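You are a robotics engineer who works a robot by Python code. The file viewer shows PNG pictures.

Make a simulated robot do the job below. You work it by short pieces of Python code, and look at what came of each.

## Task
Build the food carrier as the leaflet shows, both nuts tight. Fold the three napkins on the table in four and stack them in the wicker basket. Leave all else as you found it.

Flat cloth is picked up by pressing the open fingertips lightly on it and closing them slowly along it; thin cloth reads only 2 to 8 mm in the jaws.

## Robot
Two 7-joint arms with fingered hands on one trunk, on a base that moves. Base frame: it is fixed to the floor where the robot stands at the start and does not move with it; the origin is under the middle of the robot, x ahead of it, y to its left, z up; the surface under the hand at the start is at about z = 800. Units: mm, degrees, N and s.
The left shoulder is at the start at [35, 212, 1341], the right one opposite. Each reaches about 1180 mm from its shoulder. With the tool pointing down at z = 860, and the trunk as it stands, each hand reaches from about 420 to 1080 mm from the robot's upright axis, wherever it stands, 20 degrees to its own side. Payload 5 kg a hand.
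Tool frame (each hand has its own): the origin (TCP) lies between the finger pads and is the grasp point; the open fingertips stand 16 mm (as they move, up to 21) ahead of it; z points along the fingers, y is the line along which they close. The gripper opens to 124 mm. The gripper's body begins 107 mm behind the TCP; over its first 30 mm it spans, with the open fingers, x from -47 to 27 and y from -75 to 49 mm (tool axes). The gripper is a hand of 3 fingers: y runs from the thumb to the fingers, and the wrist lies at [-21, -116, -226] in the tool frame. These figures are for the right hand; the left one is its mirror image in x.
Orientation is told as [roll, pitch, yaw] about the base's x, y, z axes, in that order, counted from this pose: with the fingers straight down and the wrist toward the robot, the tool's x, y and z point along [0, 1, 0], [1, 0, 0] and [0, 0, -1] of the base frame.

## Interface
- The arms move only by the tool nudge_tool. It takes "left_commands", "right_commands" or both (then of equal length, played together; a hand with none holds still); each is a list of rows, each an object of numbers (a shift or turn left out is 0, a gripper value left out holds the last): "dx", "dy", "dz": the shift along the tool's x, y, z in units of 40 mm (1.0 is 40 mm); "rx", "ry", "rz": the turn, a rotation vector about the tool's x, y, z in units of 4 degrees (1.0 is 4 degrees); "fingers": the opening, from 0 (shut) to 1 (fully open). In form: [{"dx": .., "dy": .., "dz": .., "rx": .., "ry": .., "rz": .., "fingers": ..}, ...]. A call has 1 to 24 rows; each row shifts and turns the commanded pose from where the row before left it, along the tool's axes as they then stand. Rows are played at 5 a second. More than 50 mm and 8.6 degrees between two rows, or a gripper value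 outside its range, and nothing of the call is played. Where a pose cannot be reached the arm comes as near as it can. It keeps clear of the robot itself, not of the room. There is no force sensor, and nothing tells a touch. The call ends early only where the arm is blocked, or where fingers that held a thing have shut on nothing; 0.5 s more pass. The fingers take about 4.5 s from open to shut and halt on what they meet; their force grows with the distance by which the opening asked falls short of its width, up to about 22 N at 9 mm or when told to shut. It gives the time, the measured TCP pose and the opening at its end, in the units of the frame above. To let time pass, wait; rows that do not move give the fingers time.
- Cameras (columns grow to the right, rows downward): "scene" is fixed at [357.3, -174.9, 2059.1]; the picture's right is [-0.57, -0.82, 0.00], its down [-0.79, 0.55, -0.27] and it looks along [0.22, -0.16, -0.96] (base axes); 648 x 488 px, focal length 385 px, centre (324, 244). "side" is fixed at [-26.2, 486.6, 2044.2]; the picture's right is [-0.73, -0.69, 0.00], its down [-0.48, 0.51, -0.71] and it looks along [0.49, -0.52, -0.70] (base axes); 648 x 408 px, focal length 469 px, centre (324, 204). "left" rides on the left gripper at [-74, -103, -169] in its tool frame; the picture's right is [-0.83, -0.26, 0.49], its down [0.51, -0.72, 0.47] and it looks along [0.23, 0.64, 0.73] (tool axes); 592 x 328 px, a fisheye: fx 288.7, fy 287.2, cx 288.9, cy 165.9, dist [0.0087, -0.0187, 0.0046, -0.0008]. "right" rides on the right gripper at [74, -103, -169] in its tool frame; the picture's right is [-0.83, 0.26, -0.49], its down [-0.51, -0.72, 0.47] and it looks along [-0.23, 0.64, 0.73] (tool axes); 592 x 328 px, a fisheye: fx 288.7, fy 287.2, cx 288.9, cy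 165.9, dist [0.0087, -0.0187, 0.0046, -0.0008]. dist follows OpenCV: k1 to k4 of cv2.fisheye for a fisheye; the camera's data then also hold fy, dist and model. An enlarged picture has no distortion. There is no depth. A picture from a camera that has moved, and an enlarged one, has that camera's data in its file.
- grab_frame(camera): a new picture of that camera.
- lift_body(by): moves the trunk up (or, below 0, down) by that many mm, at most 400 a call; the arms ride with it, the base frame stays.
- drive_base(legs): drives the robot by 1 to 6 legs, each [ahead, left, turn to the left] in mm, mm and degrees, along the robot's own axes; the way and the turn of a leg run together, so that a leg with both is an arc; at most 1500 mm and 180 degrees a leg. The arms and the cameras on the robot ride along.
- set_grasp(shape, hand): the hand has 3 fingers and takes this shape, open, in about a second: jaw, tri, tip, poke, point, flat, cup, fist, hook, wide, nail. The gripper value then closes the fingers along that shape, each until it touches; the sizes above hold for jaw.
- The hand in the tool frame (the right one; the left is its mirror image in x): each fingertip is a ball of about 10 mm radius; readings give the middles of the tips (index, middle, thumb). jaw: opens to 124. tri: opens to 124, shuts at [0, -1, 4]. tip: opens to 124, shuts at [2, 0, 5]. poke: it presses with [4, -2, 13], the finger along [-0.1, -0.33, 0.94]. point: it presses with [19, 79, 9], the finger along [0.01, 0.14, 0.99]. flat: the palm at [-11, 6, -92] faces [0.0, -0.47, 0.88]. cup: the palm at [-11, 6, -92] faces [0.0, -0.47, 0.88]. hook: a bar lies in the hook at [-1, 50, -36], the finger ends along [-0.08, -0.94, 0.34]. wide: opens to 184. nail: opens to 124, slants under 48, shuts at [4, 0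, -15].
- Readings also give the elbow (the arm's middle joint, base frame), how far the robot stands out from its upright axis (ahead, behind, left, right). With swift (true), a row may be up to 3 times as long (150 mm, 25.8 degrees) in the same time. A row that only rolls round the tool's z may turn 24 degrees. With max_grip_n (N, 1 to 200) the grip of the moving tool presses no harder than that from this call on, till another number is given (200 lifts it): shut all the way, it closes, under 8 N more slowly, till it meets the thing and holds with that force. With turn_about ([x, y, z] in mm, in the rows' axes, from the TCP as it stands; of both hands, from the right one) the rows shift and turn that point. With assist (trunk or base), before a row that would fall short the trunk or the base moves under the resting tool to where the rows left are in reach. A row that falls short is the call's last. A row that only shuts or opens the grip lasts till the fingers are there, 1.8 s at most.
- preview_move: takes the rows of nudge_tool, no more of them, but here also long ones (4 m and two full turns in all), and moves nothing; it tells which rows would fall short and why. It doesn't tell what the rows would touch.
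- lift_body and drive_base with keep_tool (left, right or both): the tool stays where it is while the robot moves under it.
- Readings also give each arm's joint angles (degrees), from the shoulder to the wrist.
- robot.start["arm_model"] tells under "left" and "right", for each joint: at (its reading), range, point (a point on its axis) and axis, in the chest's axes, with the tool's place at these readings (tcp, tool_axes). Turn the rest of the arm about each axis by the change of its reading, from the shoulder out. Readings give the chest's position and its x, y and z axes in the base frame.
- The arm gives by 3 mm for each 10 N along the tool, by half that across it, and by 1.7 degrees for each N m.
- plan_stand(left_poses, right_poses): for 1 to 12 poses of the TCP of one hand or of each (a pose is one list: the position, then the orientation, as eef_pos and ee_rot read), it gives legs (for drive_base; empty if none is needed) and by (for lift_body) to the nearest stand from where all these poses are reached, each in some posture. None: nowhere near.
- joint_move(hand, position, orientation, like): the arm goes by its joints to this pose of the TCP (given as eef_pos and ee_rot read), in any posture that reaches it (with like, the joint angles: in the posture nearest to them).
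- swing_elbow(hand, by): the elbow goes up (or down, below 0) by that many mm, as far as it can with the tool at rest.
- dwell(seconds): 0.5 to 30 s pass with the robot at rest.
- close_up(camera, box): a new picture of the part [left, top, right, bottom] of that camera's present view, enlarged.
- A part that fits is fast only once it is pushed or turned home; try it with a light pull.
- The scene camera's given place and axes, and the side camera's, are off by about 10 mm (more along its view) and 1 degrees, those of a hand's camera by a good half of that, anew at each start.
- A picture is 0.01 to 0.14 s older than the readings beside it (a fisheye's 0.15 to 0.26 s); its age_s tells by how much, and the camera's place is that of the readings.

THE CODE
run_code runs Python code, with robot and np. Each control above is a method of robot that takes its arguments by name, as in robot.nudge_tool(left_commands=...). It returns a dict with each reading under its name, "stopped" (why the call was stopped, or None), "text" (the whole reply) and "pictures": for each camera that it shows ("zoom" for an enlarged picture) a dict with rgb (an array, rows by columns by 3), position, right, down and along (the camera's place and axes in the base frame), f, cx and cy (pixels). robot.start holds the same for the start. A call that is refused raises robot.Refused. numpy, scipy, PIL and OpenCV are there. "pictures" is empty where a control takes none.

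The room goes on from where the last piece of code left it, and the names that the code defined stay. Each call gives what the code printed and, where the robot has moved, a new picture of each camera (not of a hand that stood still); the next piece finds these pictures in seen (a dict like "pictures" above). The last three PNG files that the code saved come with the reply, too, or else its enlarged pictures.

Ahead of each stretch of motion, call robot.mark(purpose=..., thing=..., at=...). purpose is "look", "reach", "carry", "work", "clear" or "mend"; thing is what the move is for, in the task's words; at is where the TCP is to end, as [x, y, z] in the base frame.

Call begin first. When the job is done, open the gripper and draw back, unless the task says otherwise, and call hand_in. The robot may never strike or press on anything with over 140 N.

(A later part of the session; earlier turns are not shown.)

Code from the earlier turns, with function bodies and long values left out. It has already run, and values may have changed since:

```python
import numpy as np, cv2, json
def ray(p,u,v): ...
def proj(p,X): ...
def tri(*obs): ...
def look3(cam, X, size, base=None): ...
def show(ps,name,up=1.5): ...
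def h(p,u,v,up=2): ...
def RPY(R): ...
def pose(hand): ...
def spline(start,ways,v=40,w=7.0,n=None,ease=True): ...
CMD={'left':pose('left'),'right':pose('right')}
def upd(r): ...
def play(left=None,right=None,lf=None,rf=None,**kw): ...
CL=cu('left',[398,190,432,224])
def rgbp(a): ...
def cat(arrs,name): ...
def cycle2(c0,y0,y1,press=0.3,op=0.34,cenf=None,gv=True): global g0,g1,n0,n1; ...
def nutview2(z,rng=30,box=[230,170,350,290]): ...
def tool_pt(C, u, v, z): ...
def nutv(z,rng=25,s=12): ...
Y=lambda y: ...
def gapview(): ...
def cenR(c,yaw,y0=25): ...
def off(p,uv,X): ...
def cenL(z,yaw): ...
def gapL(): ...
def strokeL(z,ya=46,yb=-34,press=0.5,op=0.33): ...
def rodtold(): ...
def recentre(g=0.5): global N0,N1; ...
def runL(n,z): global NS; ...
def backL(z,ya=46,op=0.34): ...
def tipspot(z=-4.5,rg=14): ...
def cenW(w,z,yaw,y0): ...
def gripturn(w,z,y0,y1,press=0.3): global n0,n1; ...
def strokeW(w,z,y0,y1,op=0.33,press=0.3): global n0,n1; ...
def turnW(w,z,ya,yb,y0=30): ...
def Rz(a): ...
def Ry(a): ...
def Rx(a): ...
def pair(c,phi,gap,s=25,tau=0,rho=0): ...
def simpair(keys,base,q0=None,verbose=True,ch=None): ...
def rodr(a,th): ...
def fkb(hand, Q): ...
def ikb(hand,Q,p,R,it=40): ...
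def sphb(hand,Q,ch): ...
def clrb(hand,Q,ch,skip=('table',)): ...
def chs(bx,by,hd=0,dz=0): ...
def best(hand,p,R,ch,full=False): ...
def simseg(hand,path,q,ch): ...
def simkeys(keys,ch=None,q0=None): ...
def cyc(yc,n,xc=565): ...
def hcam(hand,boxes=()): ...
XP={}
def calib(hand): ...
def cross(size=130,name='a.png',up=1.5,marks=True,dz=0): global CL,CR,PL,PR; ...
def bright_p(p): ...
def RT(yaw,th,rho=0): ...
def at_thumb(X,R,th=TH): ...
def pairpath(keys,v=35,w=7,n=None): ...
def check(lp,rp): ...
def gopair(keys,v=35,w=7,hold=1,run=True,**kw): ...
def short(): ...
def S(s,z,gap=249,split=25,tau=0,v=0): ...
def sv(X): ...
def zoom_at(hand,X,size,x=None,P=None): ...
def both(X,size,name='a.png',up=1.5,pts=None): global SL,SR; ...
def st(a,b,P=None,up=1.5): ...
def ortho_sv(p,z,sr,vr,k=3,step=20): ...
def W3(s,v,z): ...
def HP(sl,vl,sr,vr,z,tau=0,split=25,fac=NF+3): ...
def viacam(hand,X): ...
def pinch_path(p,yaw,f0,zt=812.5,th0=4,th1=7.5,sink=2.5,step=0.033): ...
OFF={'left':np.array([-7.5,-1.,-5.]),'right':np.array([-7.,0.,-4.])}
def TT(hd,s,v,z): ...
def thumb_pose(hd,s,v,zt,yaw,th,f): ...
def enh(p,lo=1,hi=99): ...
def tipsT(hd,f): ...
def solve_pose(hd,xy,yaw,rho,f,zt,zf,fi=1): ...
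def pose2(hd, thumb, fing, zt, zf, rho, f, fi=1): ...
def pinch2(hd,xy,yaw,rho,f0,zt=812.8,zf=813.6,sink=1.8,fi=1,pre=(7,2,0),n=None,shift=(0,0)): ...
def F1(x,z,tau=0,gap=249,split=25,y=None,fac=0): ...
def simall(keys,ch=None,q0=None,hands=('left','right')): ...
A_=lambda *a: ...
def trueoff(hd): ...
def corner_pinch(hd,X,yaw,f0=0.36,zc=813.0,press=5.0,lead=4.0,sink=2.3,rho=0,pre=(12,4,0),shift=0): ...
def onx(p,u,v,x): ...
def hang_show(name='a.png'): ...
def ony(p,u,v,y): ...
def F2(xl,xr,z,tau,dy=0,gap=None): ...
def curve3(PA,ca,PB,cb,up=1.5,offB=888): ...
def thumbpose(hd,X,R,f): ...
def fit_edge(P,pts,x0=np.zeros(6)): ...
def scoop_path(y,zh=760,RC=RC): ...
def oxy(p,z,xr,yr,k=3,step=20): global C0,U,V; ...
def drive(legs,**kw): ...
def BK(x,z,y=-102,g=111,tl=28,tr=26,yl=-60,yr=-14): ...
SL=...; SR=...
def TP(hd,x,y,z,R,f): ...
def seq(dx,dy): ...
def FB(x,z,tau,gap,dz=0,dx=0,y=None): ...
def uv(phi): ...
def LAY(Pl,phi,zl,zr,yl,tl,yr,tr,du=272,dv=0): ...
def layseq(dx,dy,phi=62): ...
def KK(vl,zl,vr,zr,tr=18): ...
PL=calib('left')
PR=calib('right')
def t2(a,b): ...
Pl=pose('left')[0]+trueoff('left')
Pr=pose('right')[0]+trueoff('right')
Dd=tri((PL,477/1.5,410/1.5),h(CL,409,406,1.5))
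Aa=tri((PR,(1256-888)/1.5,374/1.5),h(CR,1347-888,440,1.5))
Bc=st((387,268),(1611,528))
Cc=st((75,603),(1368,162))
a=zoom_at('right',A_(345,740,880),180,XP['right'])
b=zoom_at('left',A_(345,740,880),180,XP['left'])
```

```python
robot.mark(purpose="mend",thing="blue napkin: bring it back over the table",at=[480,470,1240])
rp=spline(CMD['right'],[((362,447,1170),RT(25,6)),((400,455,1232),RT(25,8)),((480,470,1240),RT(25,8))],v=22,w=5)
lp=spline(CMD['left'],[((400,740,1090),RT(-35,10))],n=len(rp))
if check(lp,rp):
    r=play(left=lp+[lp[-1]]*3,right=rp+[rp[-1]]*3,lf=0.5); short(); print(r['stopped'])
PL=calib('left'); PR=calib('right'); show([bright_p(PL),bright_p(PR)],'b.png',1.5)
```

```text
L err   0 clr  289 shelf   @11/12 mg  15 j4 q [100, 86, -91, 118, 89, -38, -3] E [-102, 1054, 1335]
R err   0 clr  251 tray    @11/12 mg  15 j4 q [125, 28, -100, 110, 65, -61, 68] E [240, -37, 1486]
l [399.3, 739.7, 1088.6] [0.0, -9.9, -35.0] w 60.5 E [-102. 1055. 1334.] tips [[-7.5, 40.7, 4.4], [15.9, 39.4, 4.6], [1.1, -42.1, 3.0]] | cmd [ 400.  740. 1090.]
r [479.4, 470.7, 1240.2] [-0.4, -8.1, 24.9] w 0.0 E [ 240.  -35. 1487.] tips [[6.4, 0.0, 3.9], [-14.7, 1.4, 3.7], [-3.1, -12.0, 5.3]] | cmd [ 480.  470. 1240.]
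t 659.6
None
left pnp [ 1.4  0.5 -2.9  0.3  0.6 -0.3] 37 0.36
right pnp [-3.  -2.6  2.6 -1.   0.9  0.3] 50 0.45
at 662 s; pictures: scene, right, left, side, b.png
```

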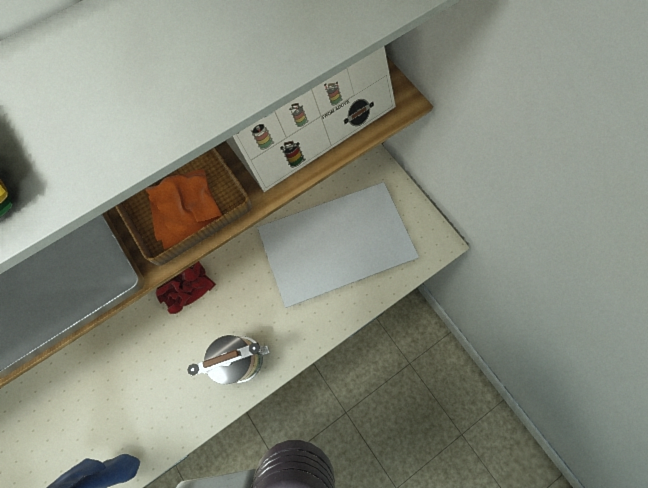

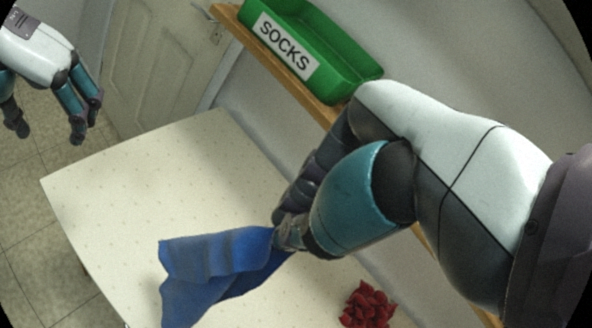

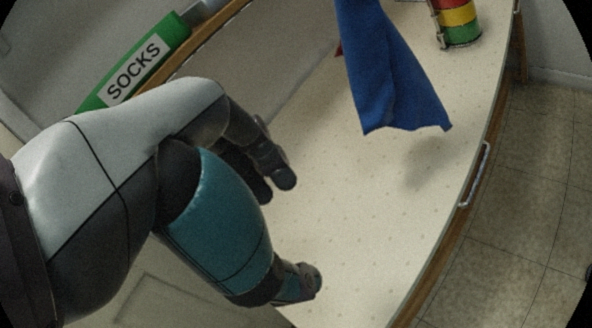

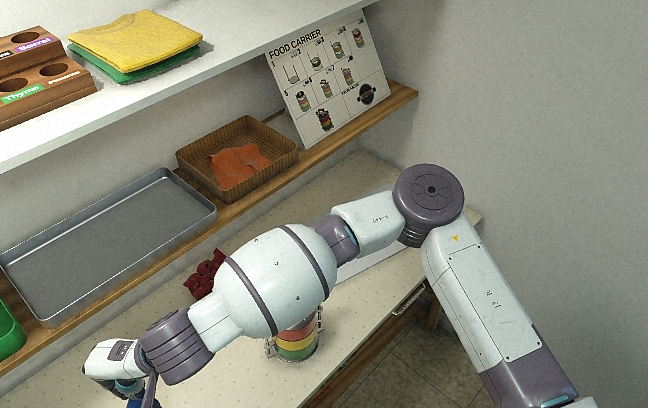

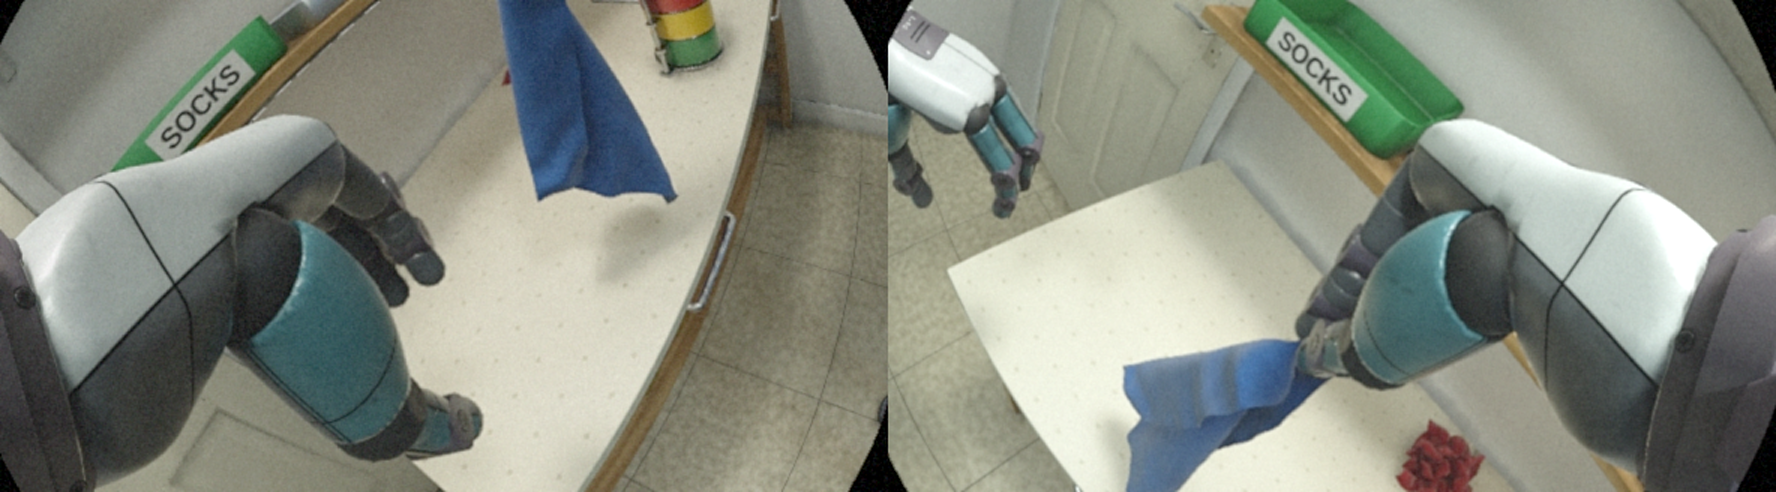

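```python
both(A_(455,510,960),260)
s=look3('scene',A_(470,440,950),400); cat([bright_p(s)],'b.png')
```

```text
at 662 s; pictures: a.png, b.png
```

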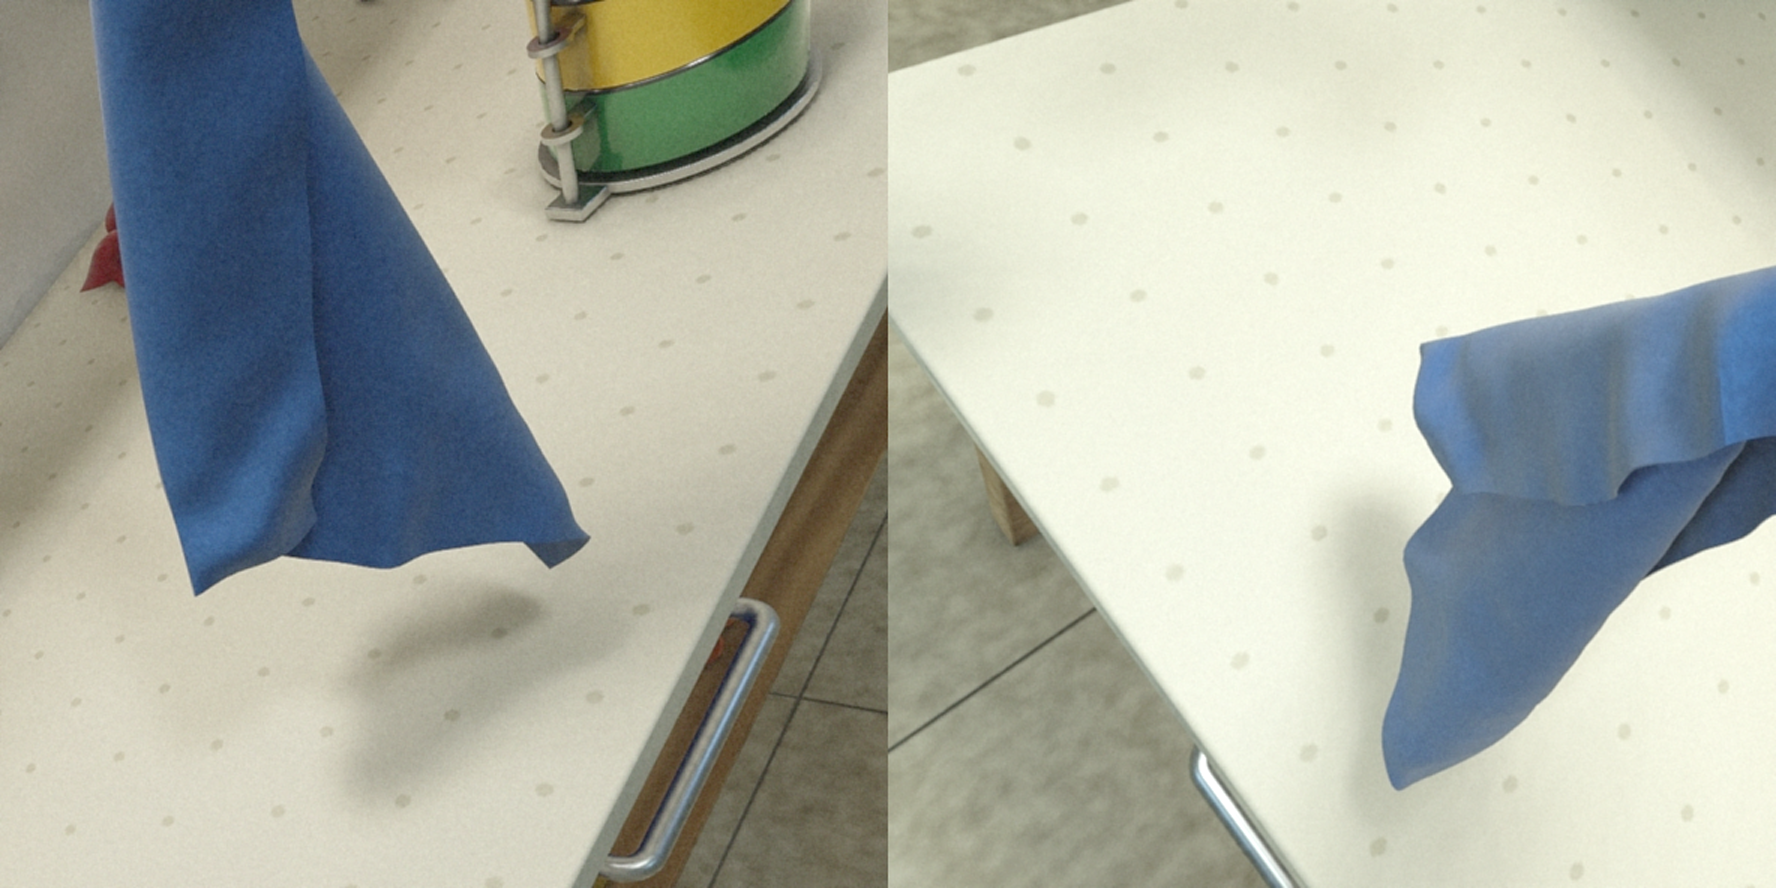

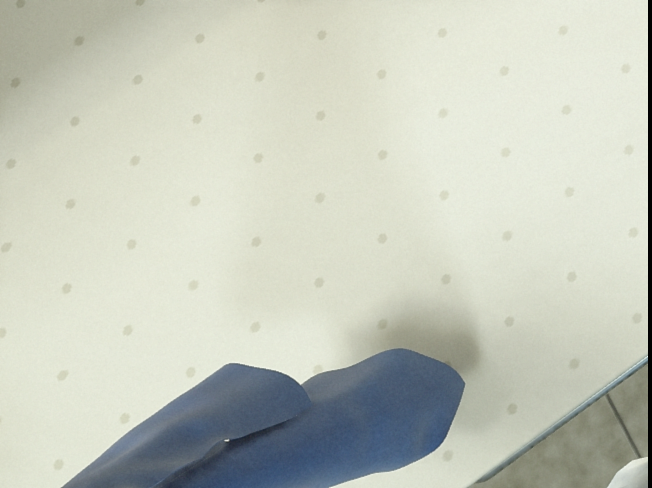

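```python
Fp=st((196,596),(1421,344)); Dd=st((316,522),(1453,487)); st((327,415),(1615,497)); st((283,556),(1440,460)); st((590,538),(1401,790))
def epi(A,u,v,B,ds,up=1.5,off=888):
    o,d=ray(*h(A,u,v,up)); 
    for t in ds: X=o+d*t; print(X.round(),(proj(B,X[None])[0]*up+[off,0]).round())
epi(SL,316,522,SR,range(380,520,20)); print(); epi(SL,312,200,SR,range(340,480,20))
print(pose('right')[0]+trueoff('right'))
```

```text
[484.9 563.3 957.1] sv [ -8.3  -8.1 957.1] [0.3, 0.3]
[466.5 510.4 944.1] sv [-12.3 -64.  944.1] [0.7, 0.7]
[498.8 459.8 950.4] sv [  32.  -104.5  950.4] [10.2, 10.2]
[472.7 523.7 938.3] sv [ -9.8 -49.5 938.3] [3.1, 3.1]
[410.  432.7 859.9] sv [ -46.8 -153.7  859.9] [0.0, 0.0]
[439. 543. 982.] [1354.  441.]
[449. 531. 969.] [1392.  457.]
[459. 520. 955.] [1427.  471.]
[469. 509. 942.] [1460.  485.]
[479. 498. 929.] [1490.  498.]
[489. 487. 916.] [1518.  509.]
[498. 475. 902.] [1544.  520.]

[ 428.  510. 1079.] [1441.  458.]
[ 438.  496. 1069.] [1496.  481.]
[ 448.  481. 1060.] [1546.  502.]
[ 459.  467. 1051.] [1593.  521.]
[ 469.  453. 1042.] [1636.  539.]
[ 480.  438. 1033.] [1675.  555.]
[ 490.  424. 1024.] [1712.  570.]
[ 477.75  469.05 1235.36]
at 662 s; pictures: none, as the robot has not moved
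```

```python
st((385,568),(1404,553)); epi(SL,150,420,SR,range(340,460,20))
OFF['left']=trueoff('left'); print(OFF['left'])
RG=RT(-20,10,-48); tg=A_(485,542,971)-OFF['left']
pre=tg-RG[:,2]*75
print(tg,pre,RPY(RG))
simall([('pre',((pre,RG),None)),('g',((tg,RG),None)),('m1',((A_(470,620,1030),RT(-22,8,-28)),(A_(455,455,1215),RT(25,7)))),('m2',FB(352,1118,5,260))])
lp=spline(CMD['left'],[(pre,RG),(tg,RG)]); check(lp,None)
```

```text
[448.3 504.2 914. ] sv [-28.3 -74.7 914. ] [1.7, 1.7]
[ 463.  565. 1048.] [1413.  282.]
[ 475.  554. 1037.] [1459.  299.]
[ 487.  543. 1026.] [1501.  315.]
[ 500.  532. 1016.] [1540.  329.]
[ 512.  521. 1005.] [1576.  342.]
[525. 509. 994.] [1609.  354.]
[-6.15 -0.1  -4.58]
[491.15 542.1  975.58] [ 502.03  597.45 1025.  ] [-48. -10. -20.]
l pre     err   0 clr  164 shelf   @7/8 mg  20 j5 q [82, 64, -84, 93, 144, -31, -22] E [47, 996, 1251]
l g       err   0 clr  170 shelf   @0/3 mg  20 j5 q [79, 61, -86, 95, 142, -24, -22] E [65, 980, 1227]
l m1      err   0 clr  190 shelf   @1/4 mg  26 j5 q [105, 69, -107, 106, 111, -24, 4] E [28, 1015, 1330]
l m2      err   0 clr  209 shelf   @0/6 mg  14 j4 q [124, 87, -111, 130, 72, -50, 24] E [-111, 1056, 1350]
r m1      err   0 clr  262 tray    @0/1 mg  29 j4 q [124, 30, -101, 114, 63, -61, 70] E [235, -53, 1477]
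r m2      err   0 clr  269 tray    @0/5 mg  16 j4 q [120, 29, -106, 128, 52, -69, 85] E [249, -44, 1442]
L err   0 clr  162 shelf   @6/10 mg  21 j5 q [79, 61, -85, 95, 142, -24, -22] E [65, 980, 1226]
at 662 s; pictures: scene, side
```

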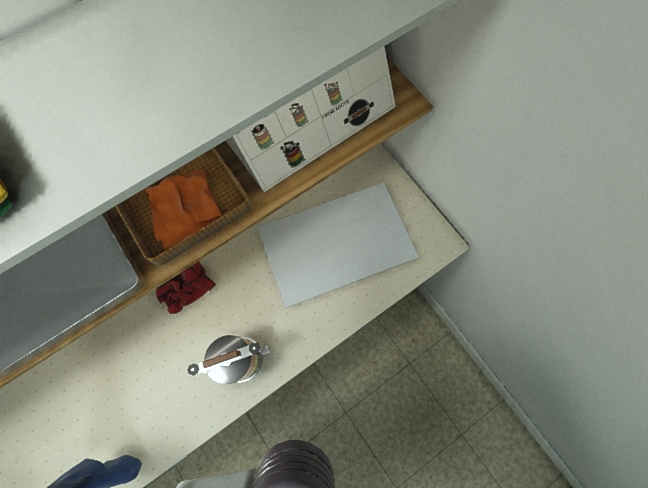

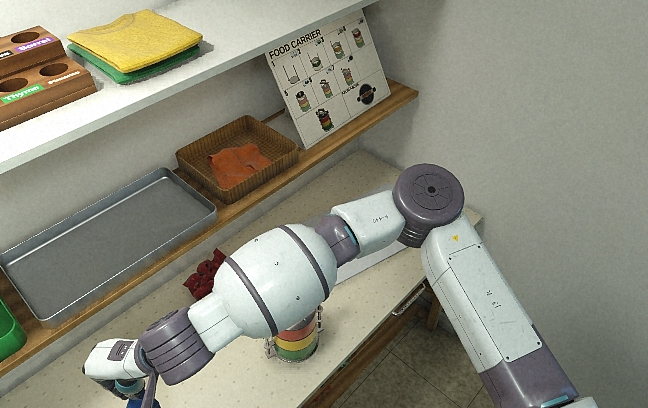

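```python
robot.mark(purpose="mend",thing="blue napkin: catch its left corner again",at=[489,542,976])
tg=A_(483,542,971)-OFF['left']; pre=tg-RG[:,2]*70
lp=spline(CMD['left'],[(pre,RG)],v=35,w=7)
r=play(left=lp+[lp[-1]]); short(); print(r['stopped'])
calib('left'); calib('right'); print(trueoff('left'))
both(A_(480,555,975),170,pts=[tg+OFF['left']])
```

```text
l [497.6, 593.1, 1021.1] [-48.2, -10.0, -20.1] w 60.5 E [  47.  997. 1250.] tips [[-7.5, 40.7, 4.4], [15.9, 39.4, 4.6], [1.1, -42.1, 3.0]] | cmd [ 499.3  593.8 1021.7]
r [478.7, 470.5, 1240.6] [-0.4, -8.1, 24.9] w 0.0 E [ 240.  -35. 1487.] tips [[6.4, 0.0, 3.9], [-14.7, 1.4, 3.7], [-3.1, -12.0, 5.3]] | cmd [ 480.  470. 1240.]
t 664.3
None
left pnp [-2.6 -2.8 -8.4  0.2  0.3 -0.3] 10 0.45
right pnp [-1.  -1.3  3.  -1.1  1.1  0.2] 36 0.37
[-9.17 -3.12 -6.59]
at 665 s; pictures: scene, left, side, a.png
```

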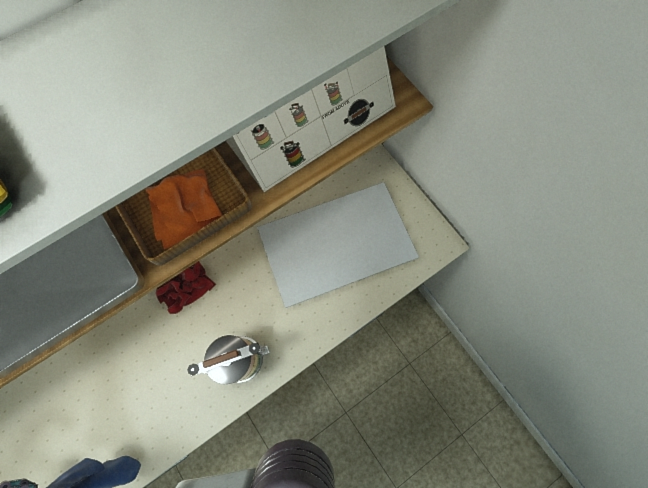

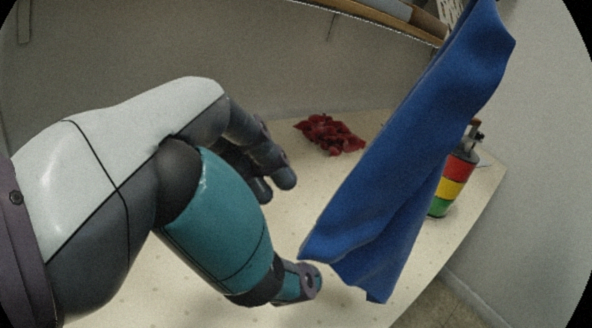

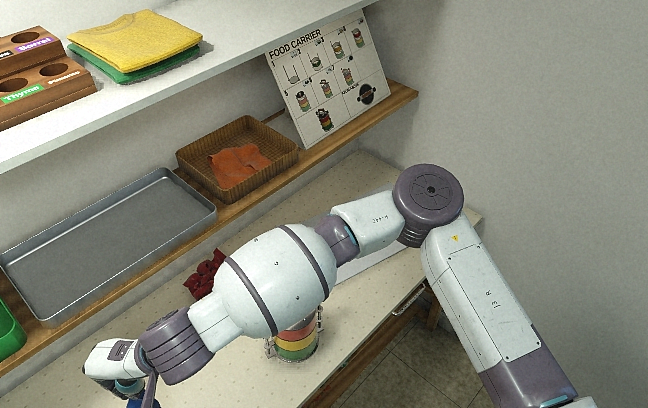

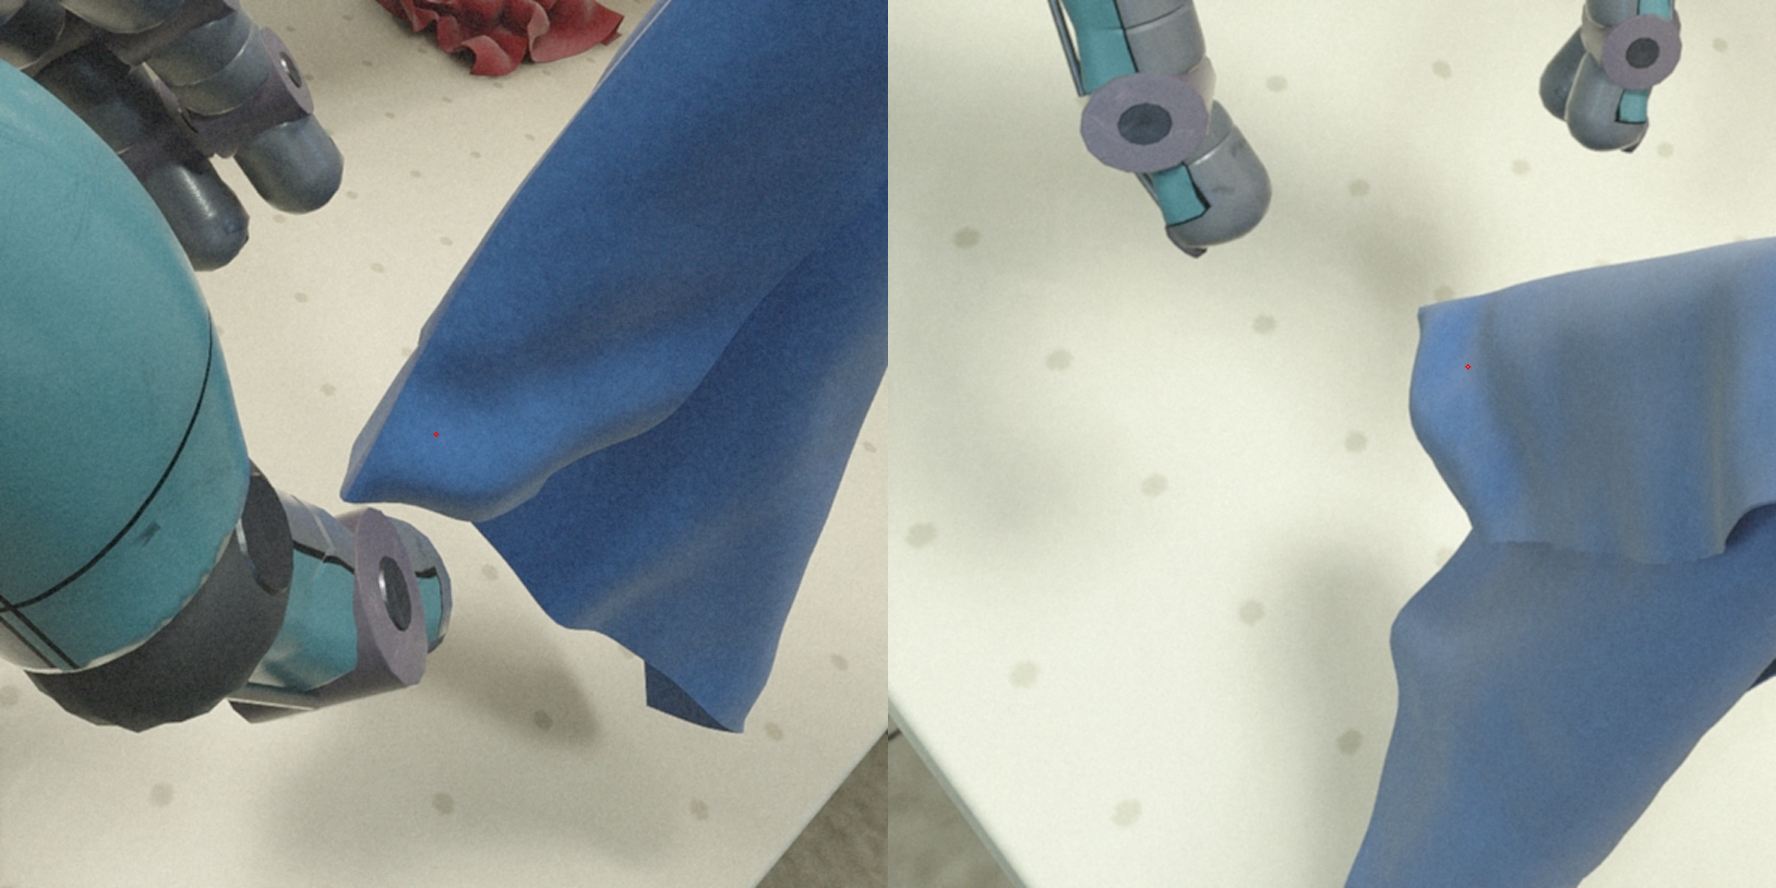

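```python
Fp=st((345,498),(1420,310)); st((470,519),(1411,405)); st((540,490),(1473,528))
OFF['left']=trueoff('left')+A_(-1.5,-0.5,-0.5)
T=Fp+A_(-5,-21,16); tg=T-OFF['left']; print(T,tg)
lp=spline(CMD['left'],[(tg,RG)],v=25,w=7)
r=play(left=lp+[lp[-1]]); short(); print(r['stopped'])
both(A_(480,545,975),150,pts=[T])
```

```text
[486.2 562.9 958.7] sv [ -6.9  -8.2 958.7] [0.6, 0.6]
[468.2 543.3 962.3] sv [-19.2 -31.7 962.3] [2.0, 2.0]
[467.9 510.6 949.4] sv [-11.1 -63.4 949.4] [0.4, 0.4]
[481.2  541.87 974.66] [491.86 545.48 981.75]
l [490.9, 544.3, 981.1] [-48.2, -9.9, -20.1] w 60.5 E [  63.  981. 1227.] tips [[-7.5, 40.7, 4.4], [15.9, 39.4, 4.6], [1.1, -42.1, 3.0]] | cmd [491.9 545.5 981.8]
r [479.2, 470.4, 1240.4] [-0.4, -8.1, 24.9] w 0.0 E [ 240.  -35. 1487.] tips [[6.4, 0.0, 3.9], [-14.7, 1.4, 3.7], [-3.1, -12.0, 5.3]] | cmd [ 480.  470. 1240.]
t 666.1
None
at 666 s; pictures: scene, left, side, a.png
```

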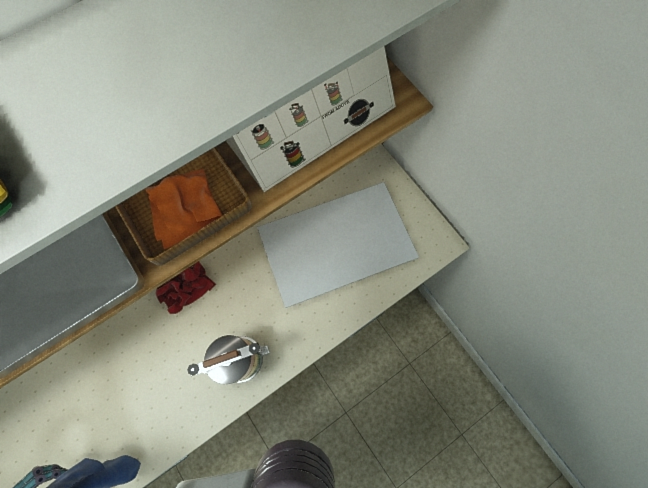

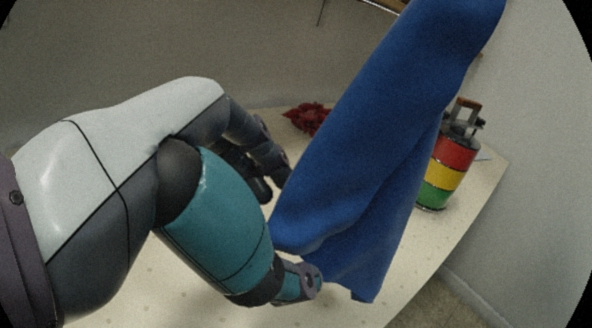

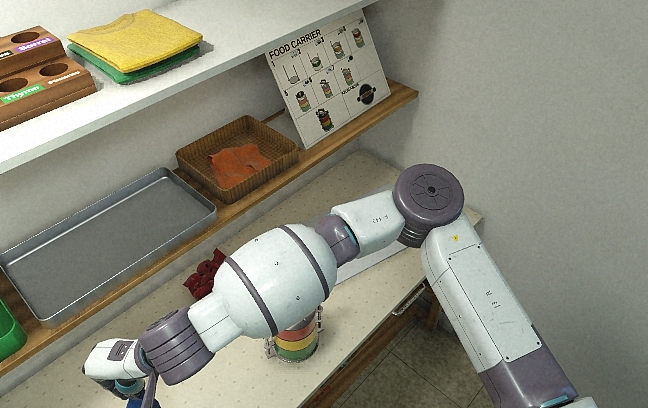

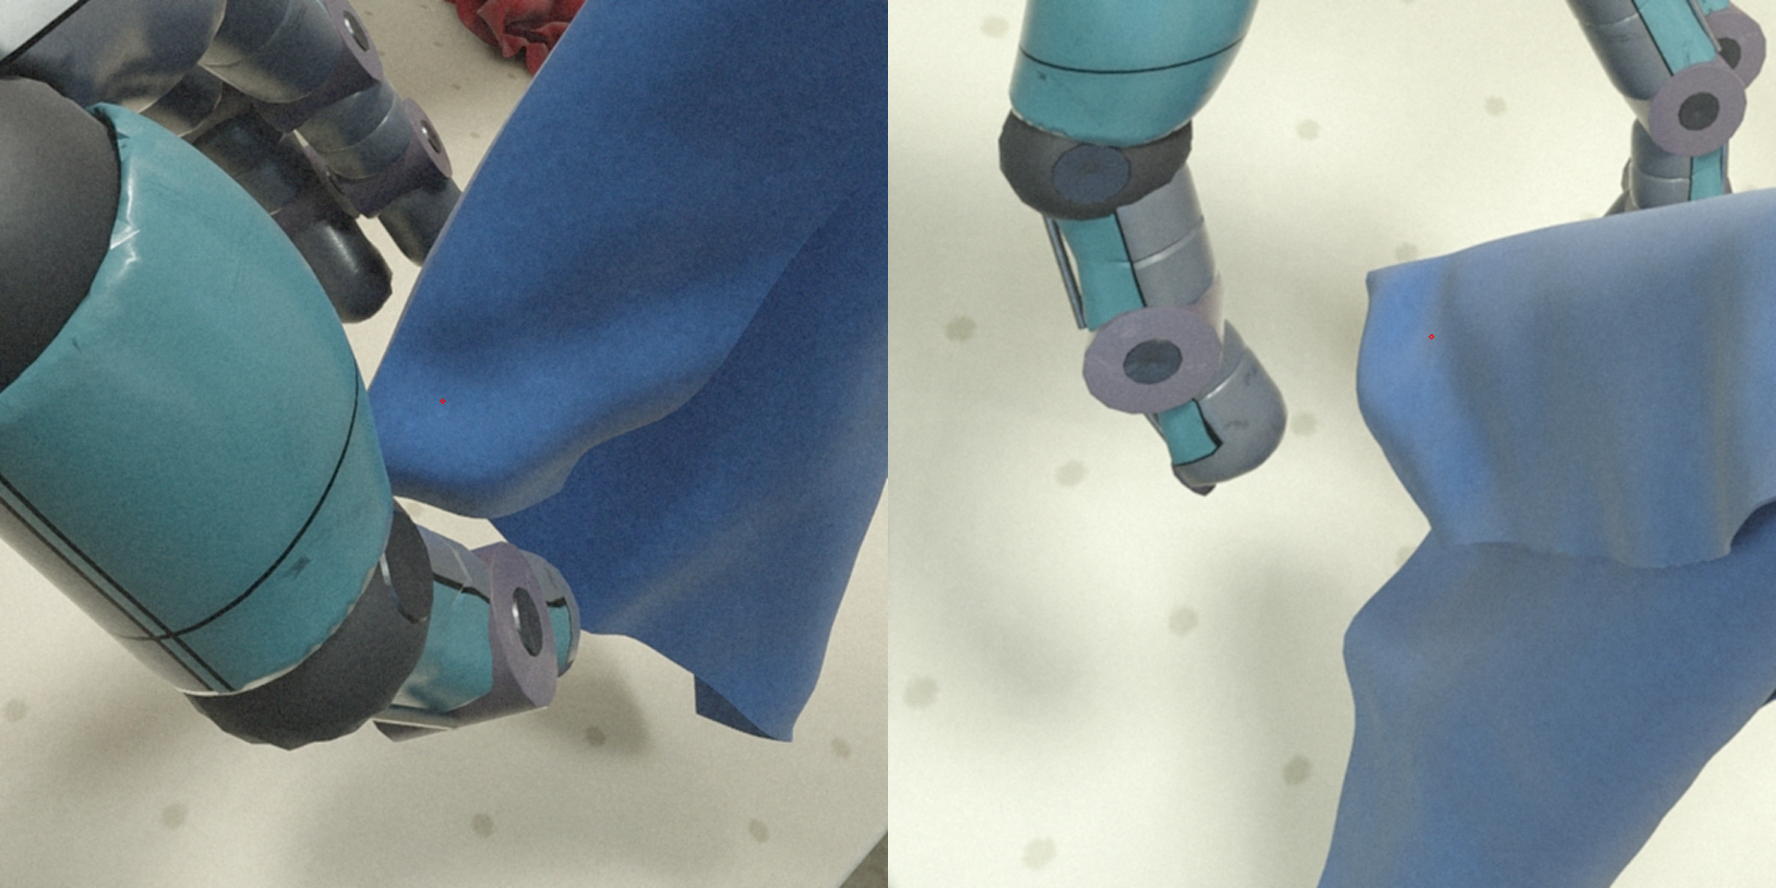

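```python
p,R=CMD['left']; q=(p+A_(0,-1,3),R)
r=play(left=[q,q,q,q,q],lf=[0.25,0.0,None,None,None]); short(); print(r['stopped'])
both(A_(480,545,975),150)
```

```text
l [490.9, 544.2, 984.0] [-48.2, -9.9, -20.1] w 0.0 E [  63.  982. 1229.] tips [[-9.7, 4.5, 6.0], [15.7, 1.2, 3.7], [0.1, -12.6, 3.7]] | cmd [491.9 544.5 984.8]
r [479.4, 470.4, 1240.1] [-0.4, -8.1, 24.9] w 0.0 E [ 240.  -35. 1486.] tips [[6.4, 0.0, 3.9], [-14.7, 1.4, 3.7], [-3.1, -12.0, 5.3]] | cmd [ 480.  470. 1240.]
t 669.6
None
at 670 s; pictures: scene, left, side, a.png
```

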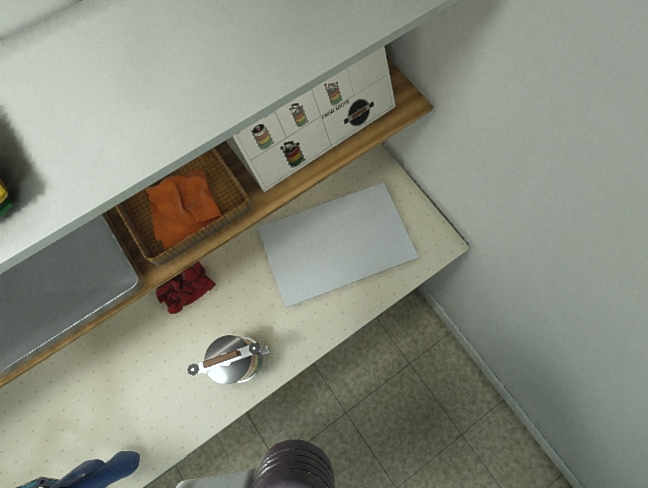

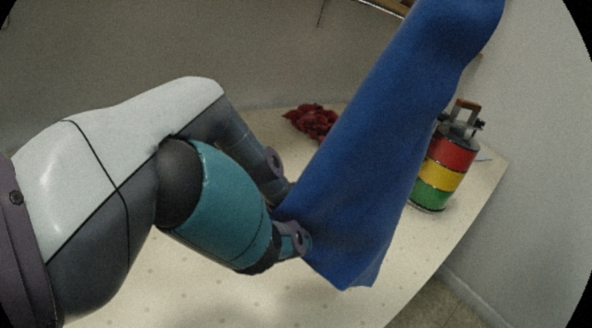

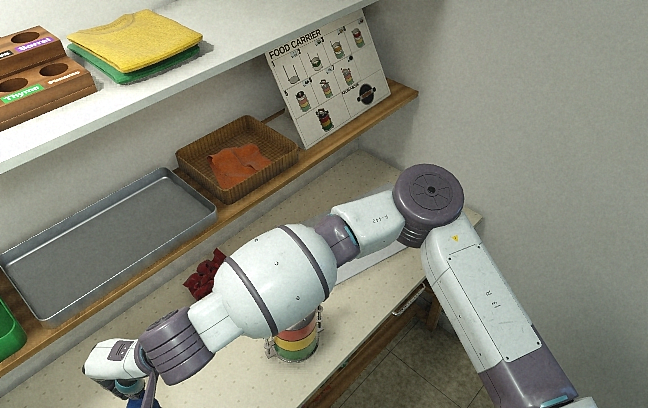

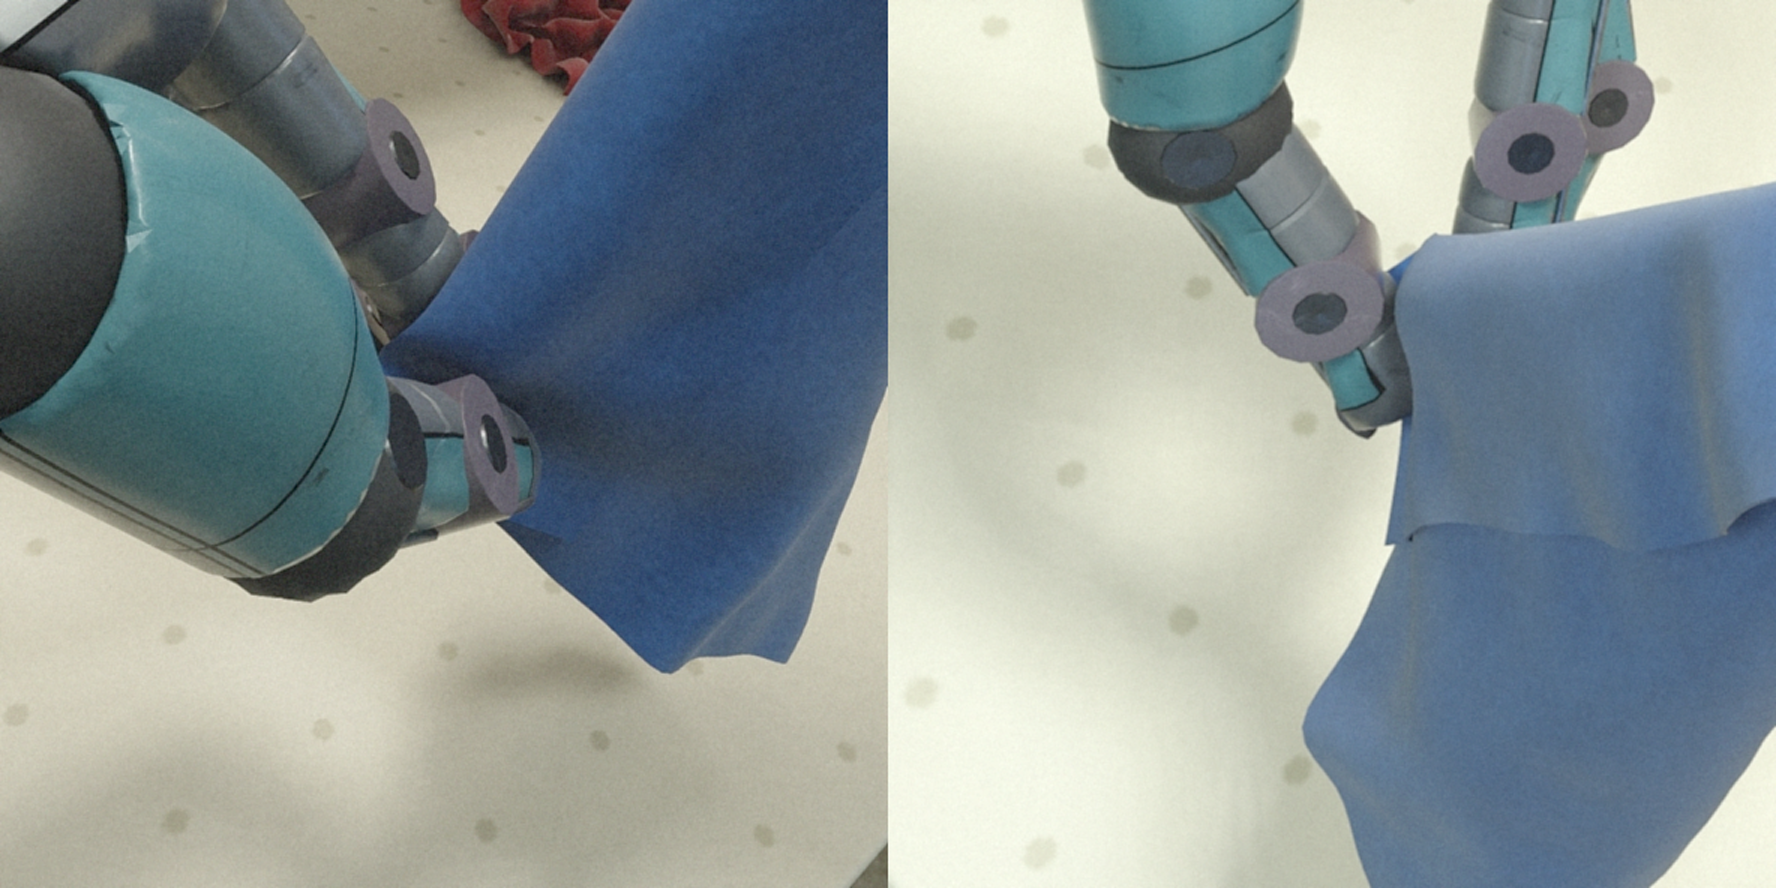

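```python
robot.mark(purpose="work",thing="blue napkin: hang it flat for the first fold",at=[352,584,1110])
def ARC(c,ang,d,Rl,Rr):
    e=A_(0,np.cos(np.radians(ang)),-np.sin(np.radians(ang))); c=np.array(c,float); return ((c+e*d/2,Rl),(c-e*d/2,Rr))
fin=FB(352,1095,5,251,25)
keys=[ARC((470,530,1112),55,258,RT(-21,9,-36),RT(25,7)),ARC((420,560,1110),28,255,RT(-23,7,-16),RT(25,6)),fin]
lp,rp=pairpath(keys,28,6); print([round(np.linalg.norm(a[0]-b[0])) for a,b in zip(lp,rp)])
gopair(keys,v=28,w=6,hold=4)
cross(160)
show([bright_p(PL),bright_p(PR)],'b.png',1.5)
both(A_(345,584,850),380,name='c.png')
```

```text
[264, 261, 258, 256, 255, 255, 255, 255, 254, 253, 252]
rows 11
L err   0 clr  189 shelf   @0/11 mg  14 j4 q [116, 86, -105, 130, 69, -48, 26] E [-107, 1055, 1344]
R err   0 clr  248 tray    @1/11 mg  16 j4 q [120, 28, -105, 127, 52, -69, 85] E [252, -40, 1441]
l [350.6, 709.2, 1094.2] [2.0, -4.6, -24.9] w 0.0 E [-108. 1055. 1343.] tips [[-9.7, 4.5, 6.0], [15.7, 1.2, 3.7], [0.1, -12.6, 3.7]] | cmd [ 352.   709.5 1095. ]
r [350.9, 459.0, 1120.7] [-2.4, -4.4, 25.1] w 0.0 E [ 252.  -38. 1443.] tips [[6.4, 0.0, 3.9], [-14.7, 1.4, 3.7], [-3.1, -12.0, 5.3]] | cmd [ 352.   458.5 1120. ]
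t 672.9
left pnp [-1.7 -2.7 -0.6  0.7  0.4  0.1] 6 0.28
right pnp [-4.3 -2.7  3.9 -1.   0.9  0.2] 22 0.36
at 676 s; pictures: scene, right, left, side, a.png, b.png, c.png
```

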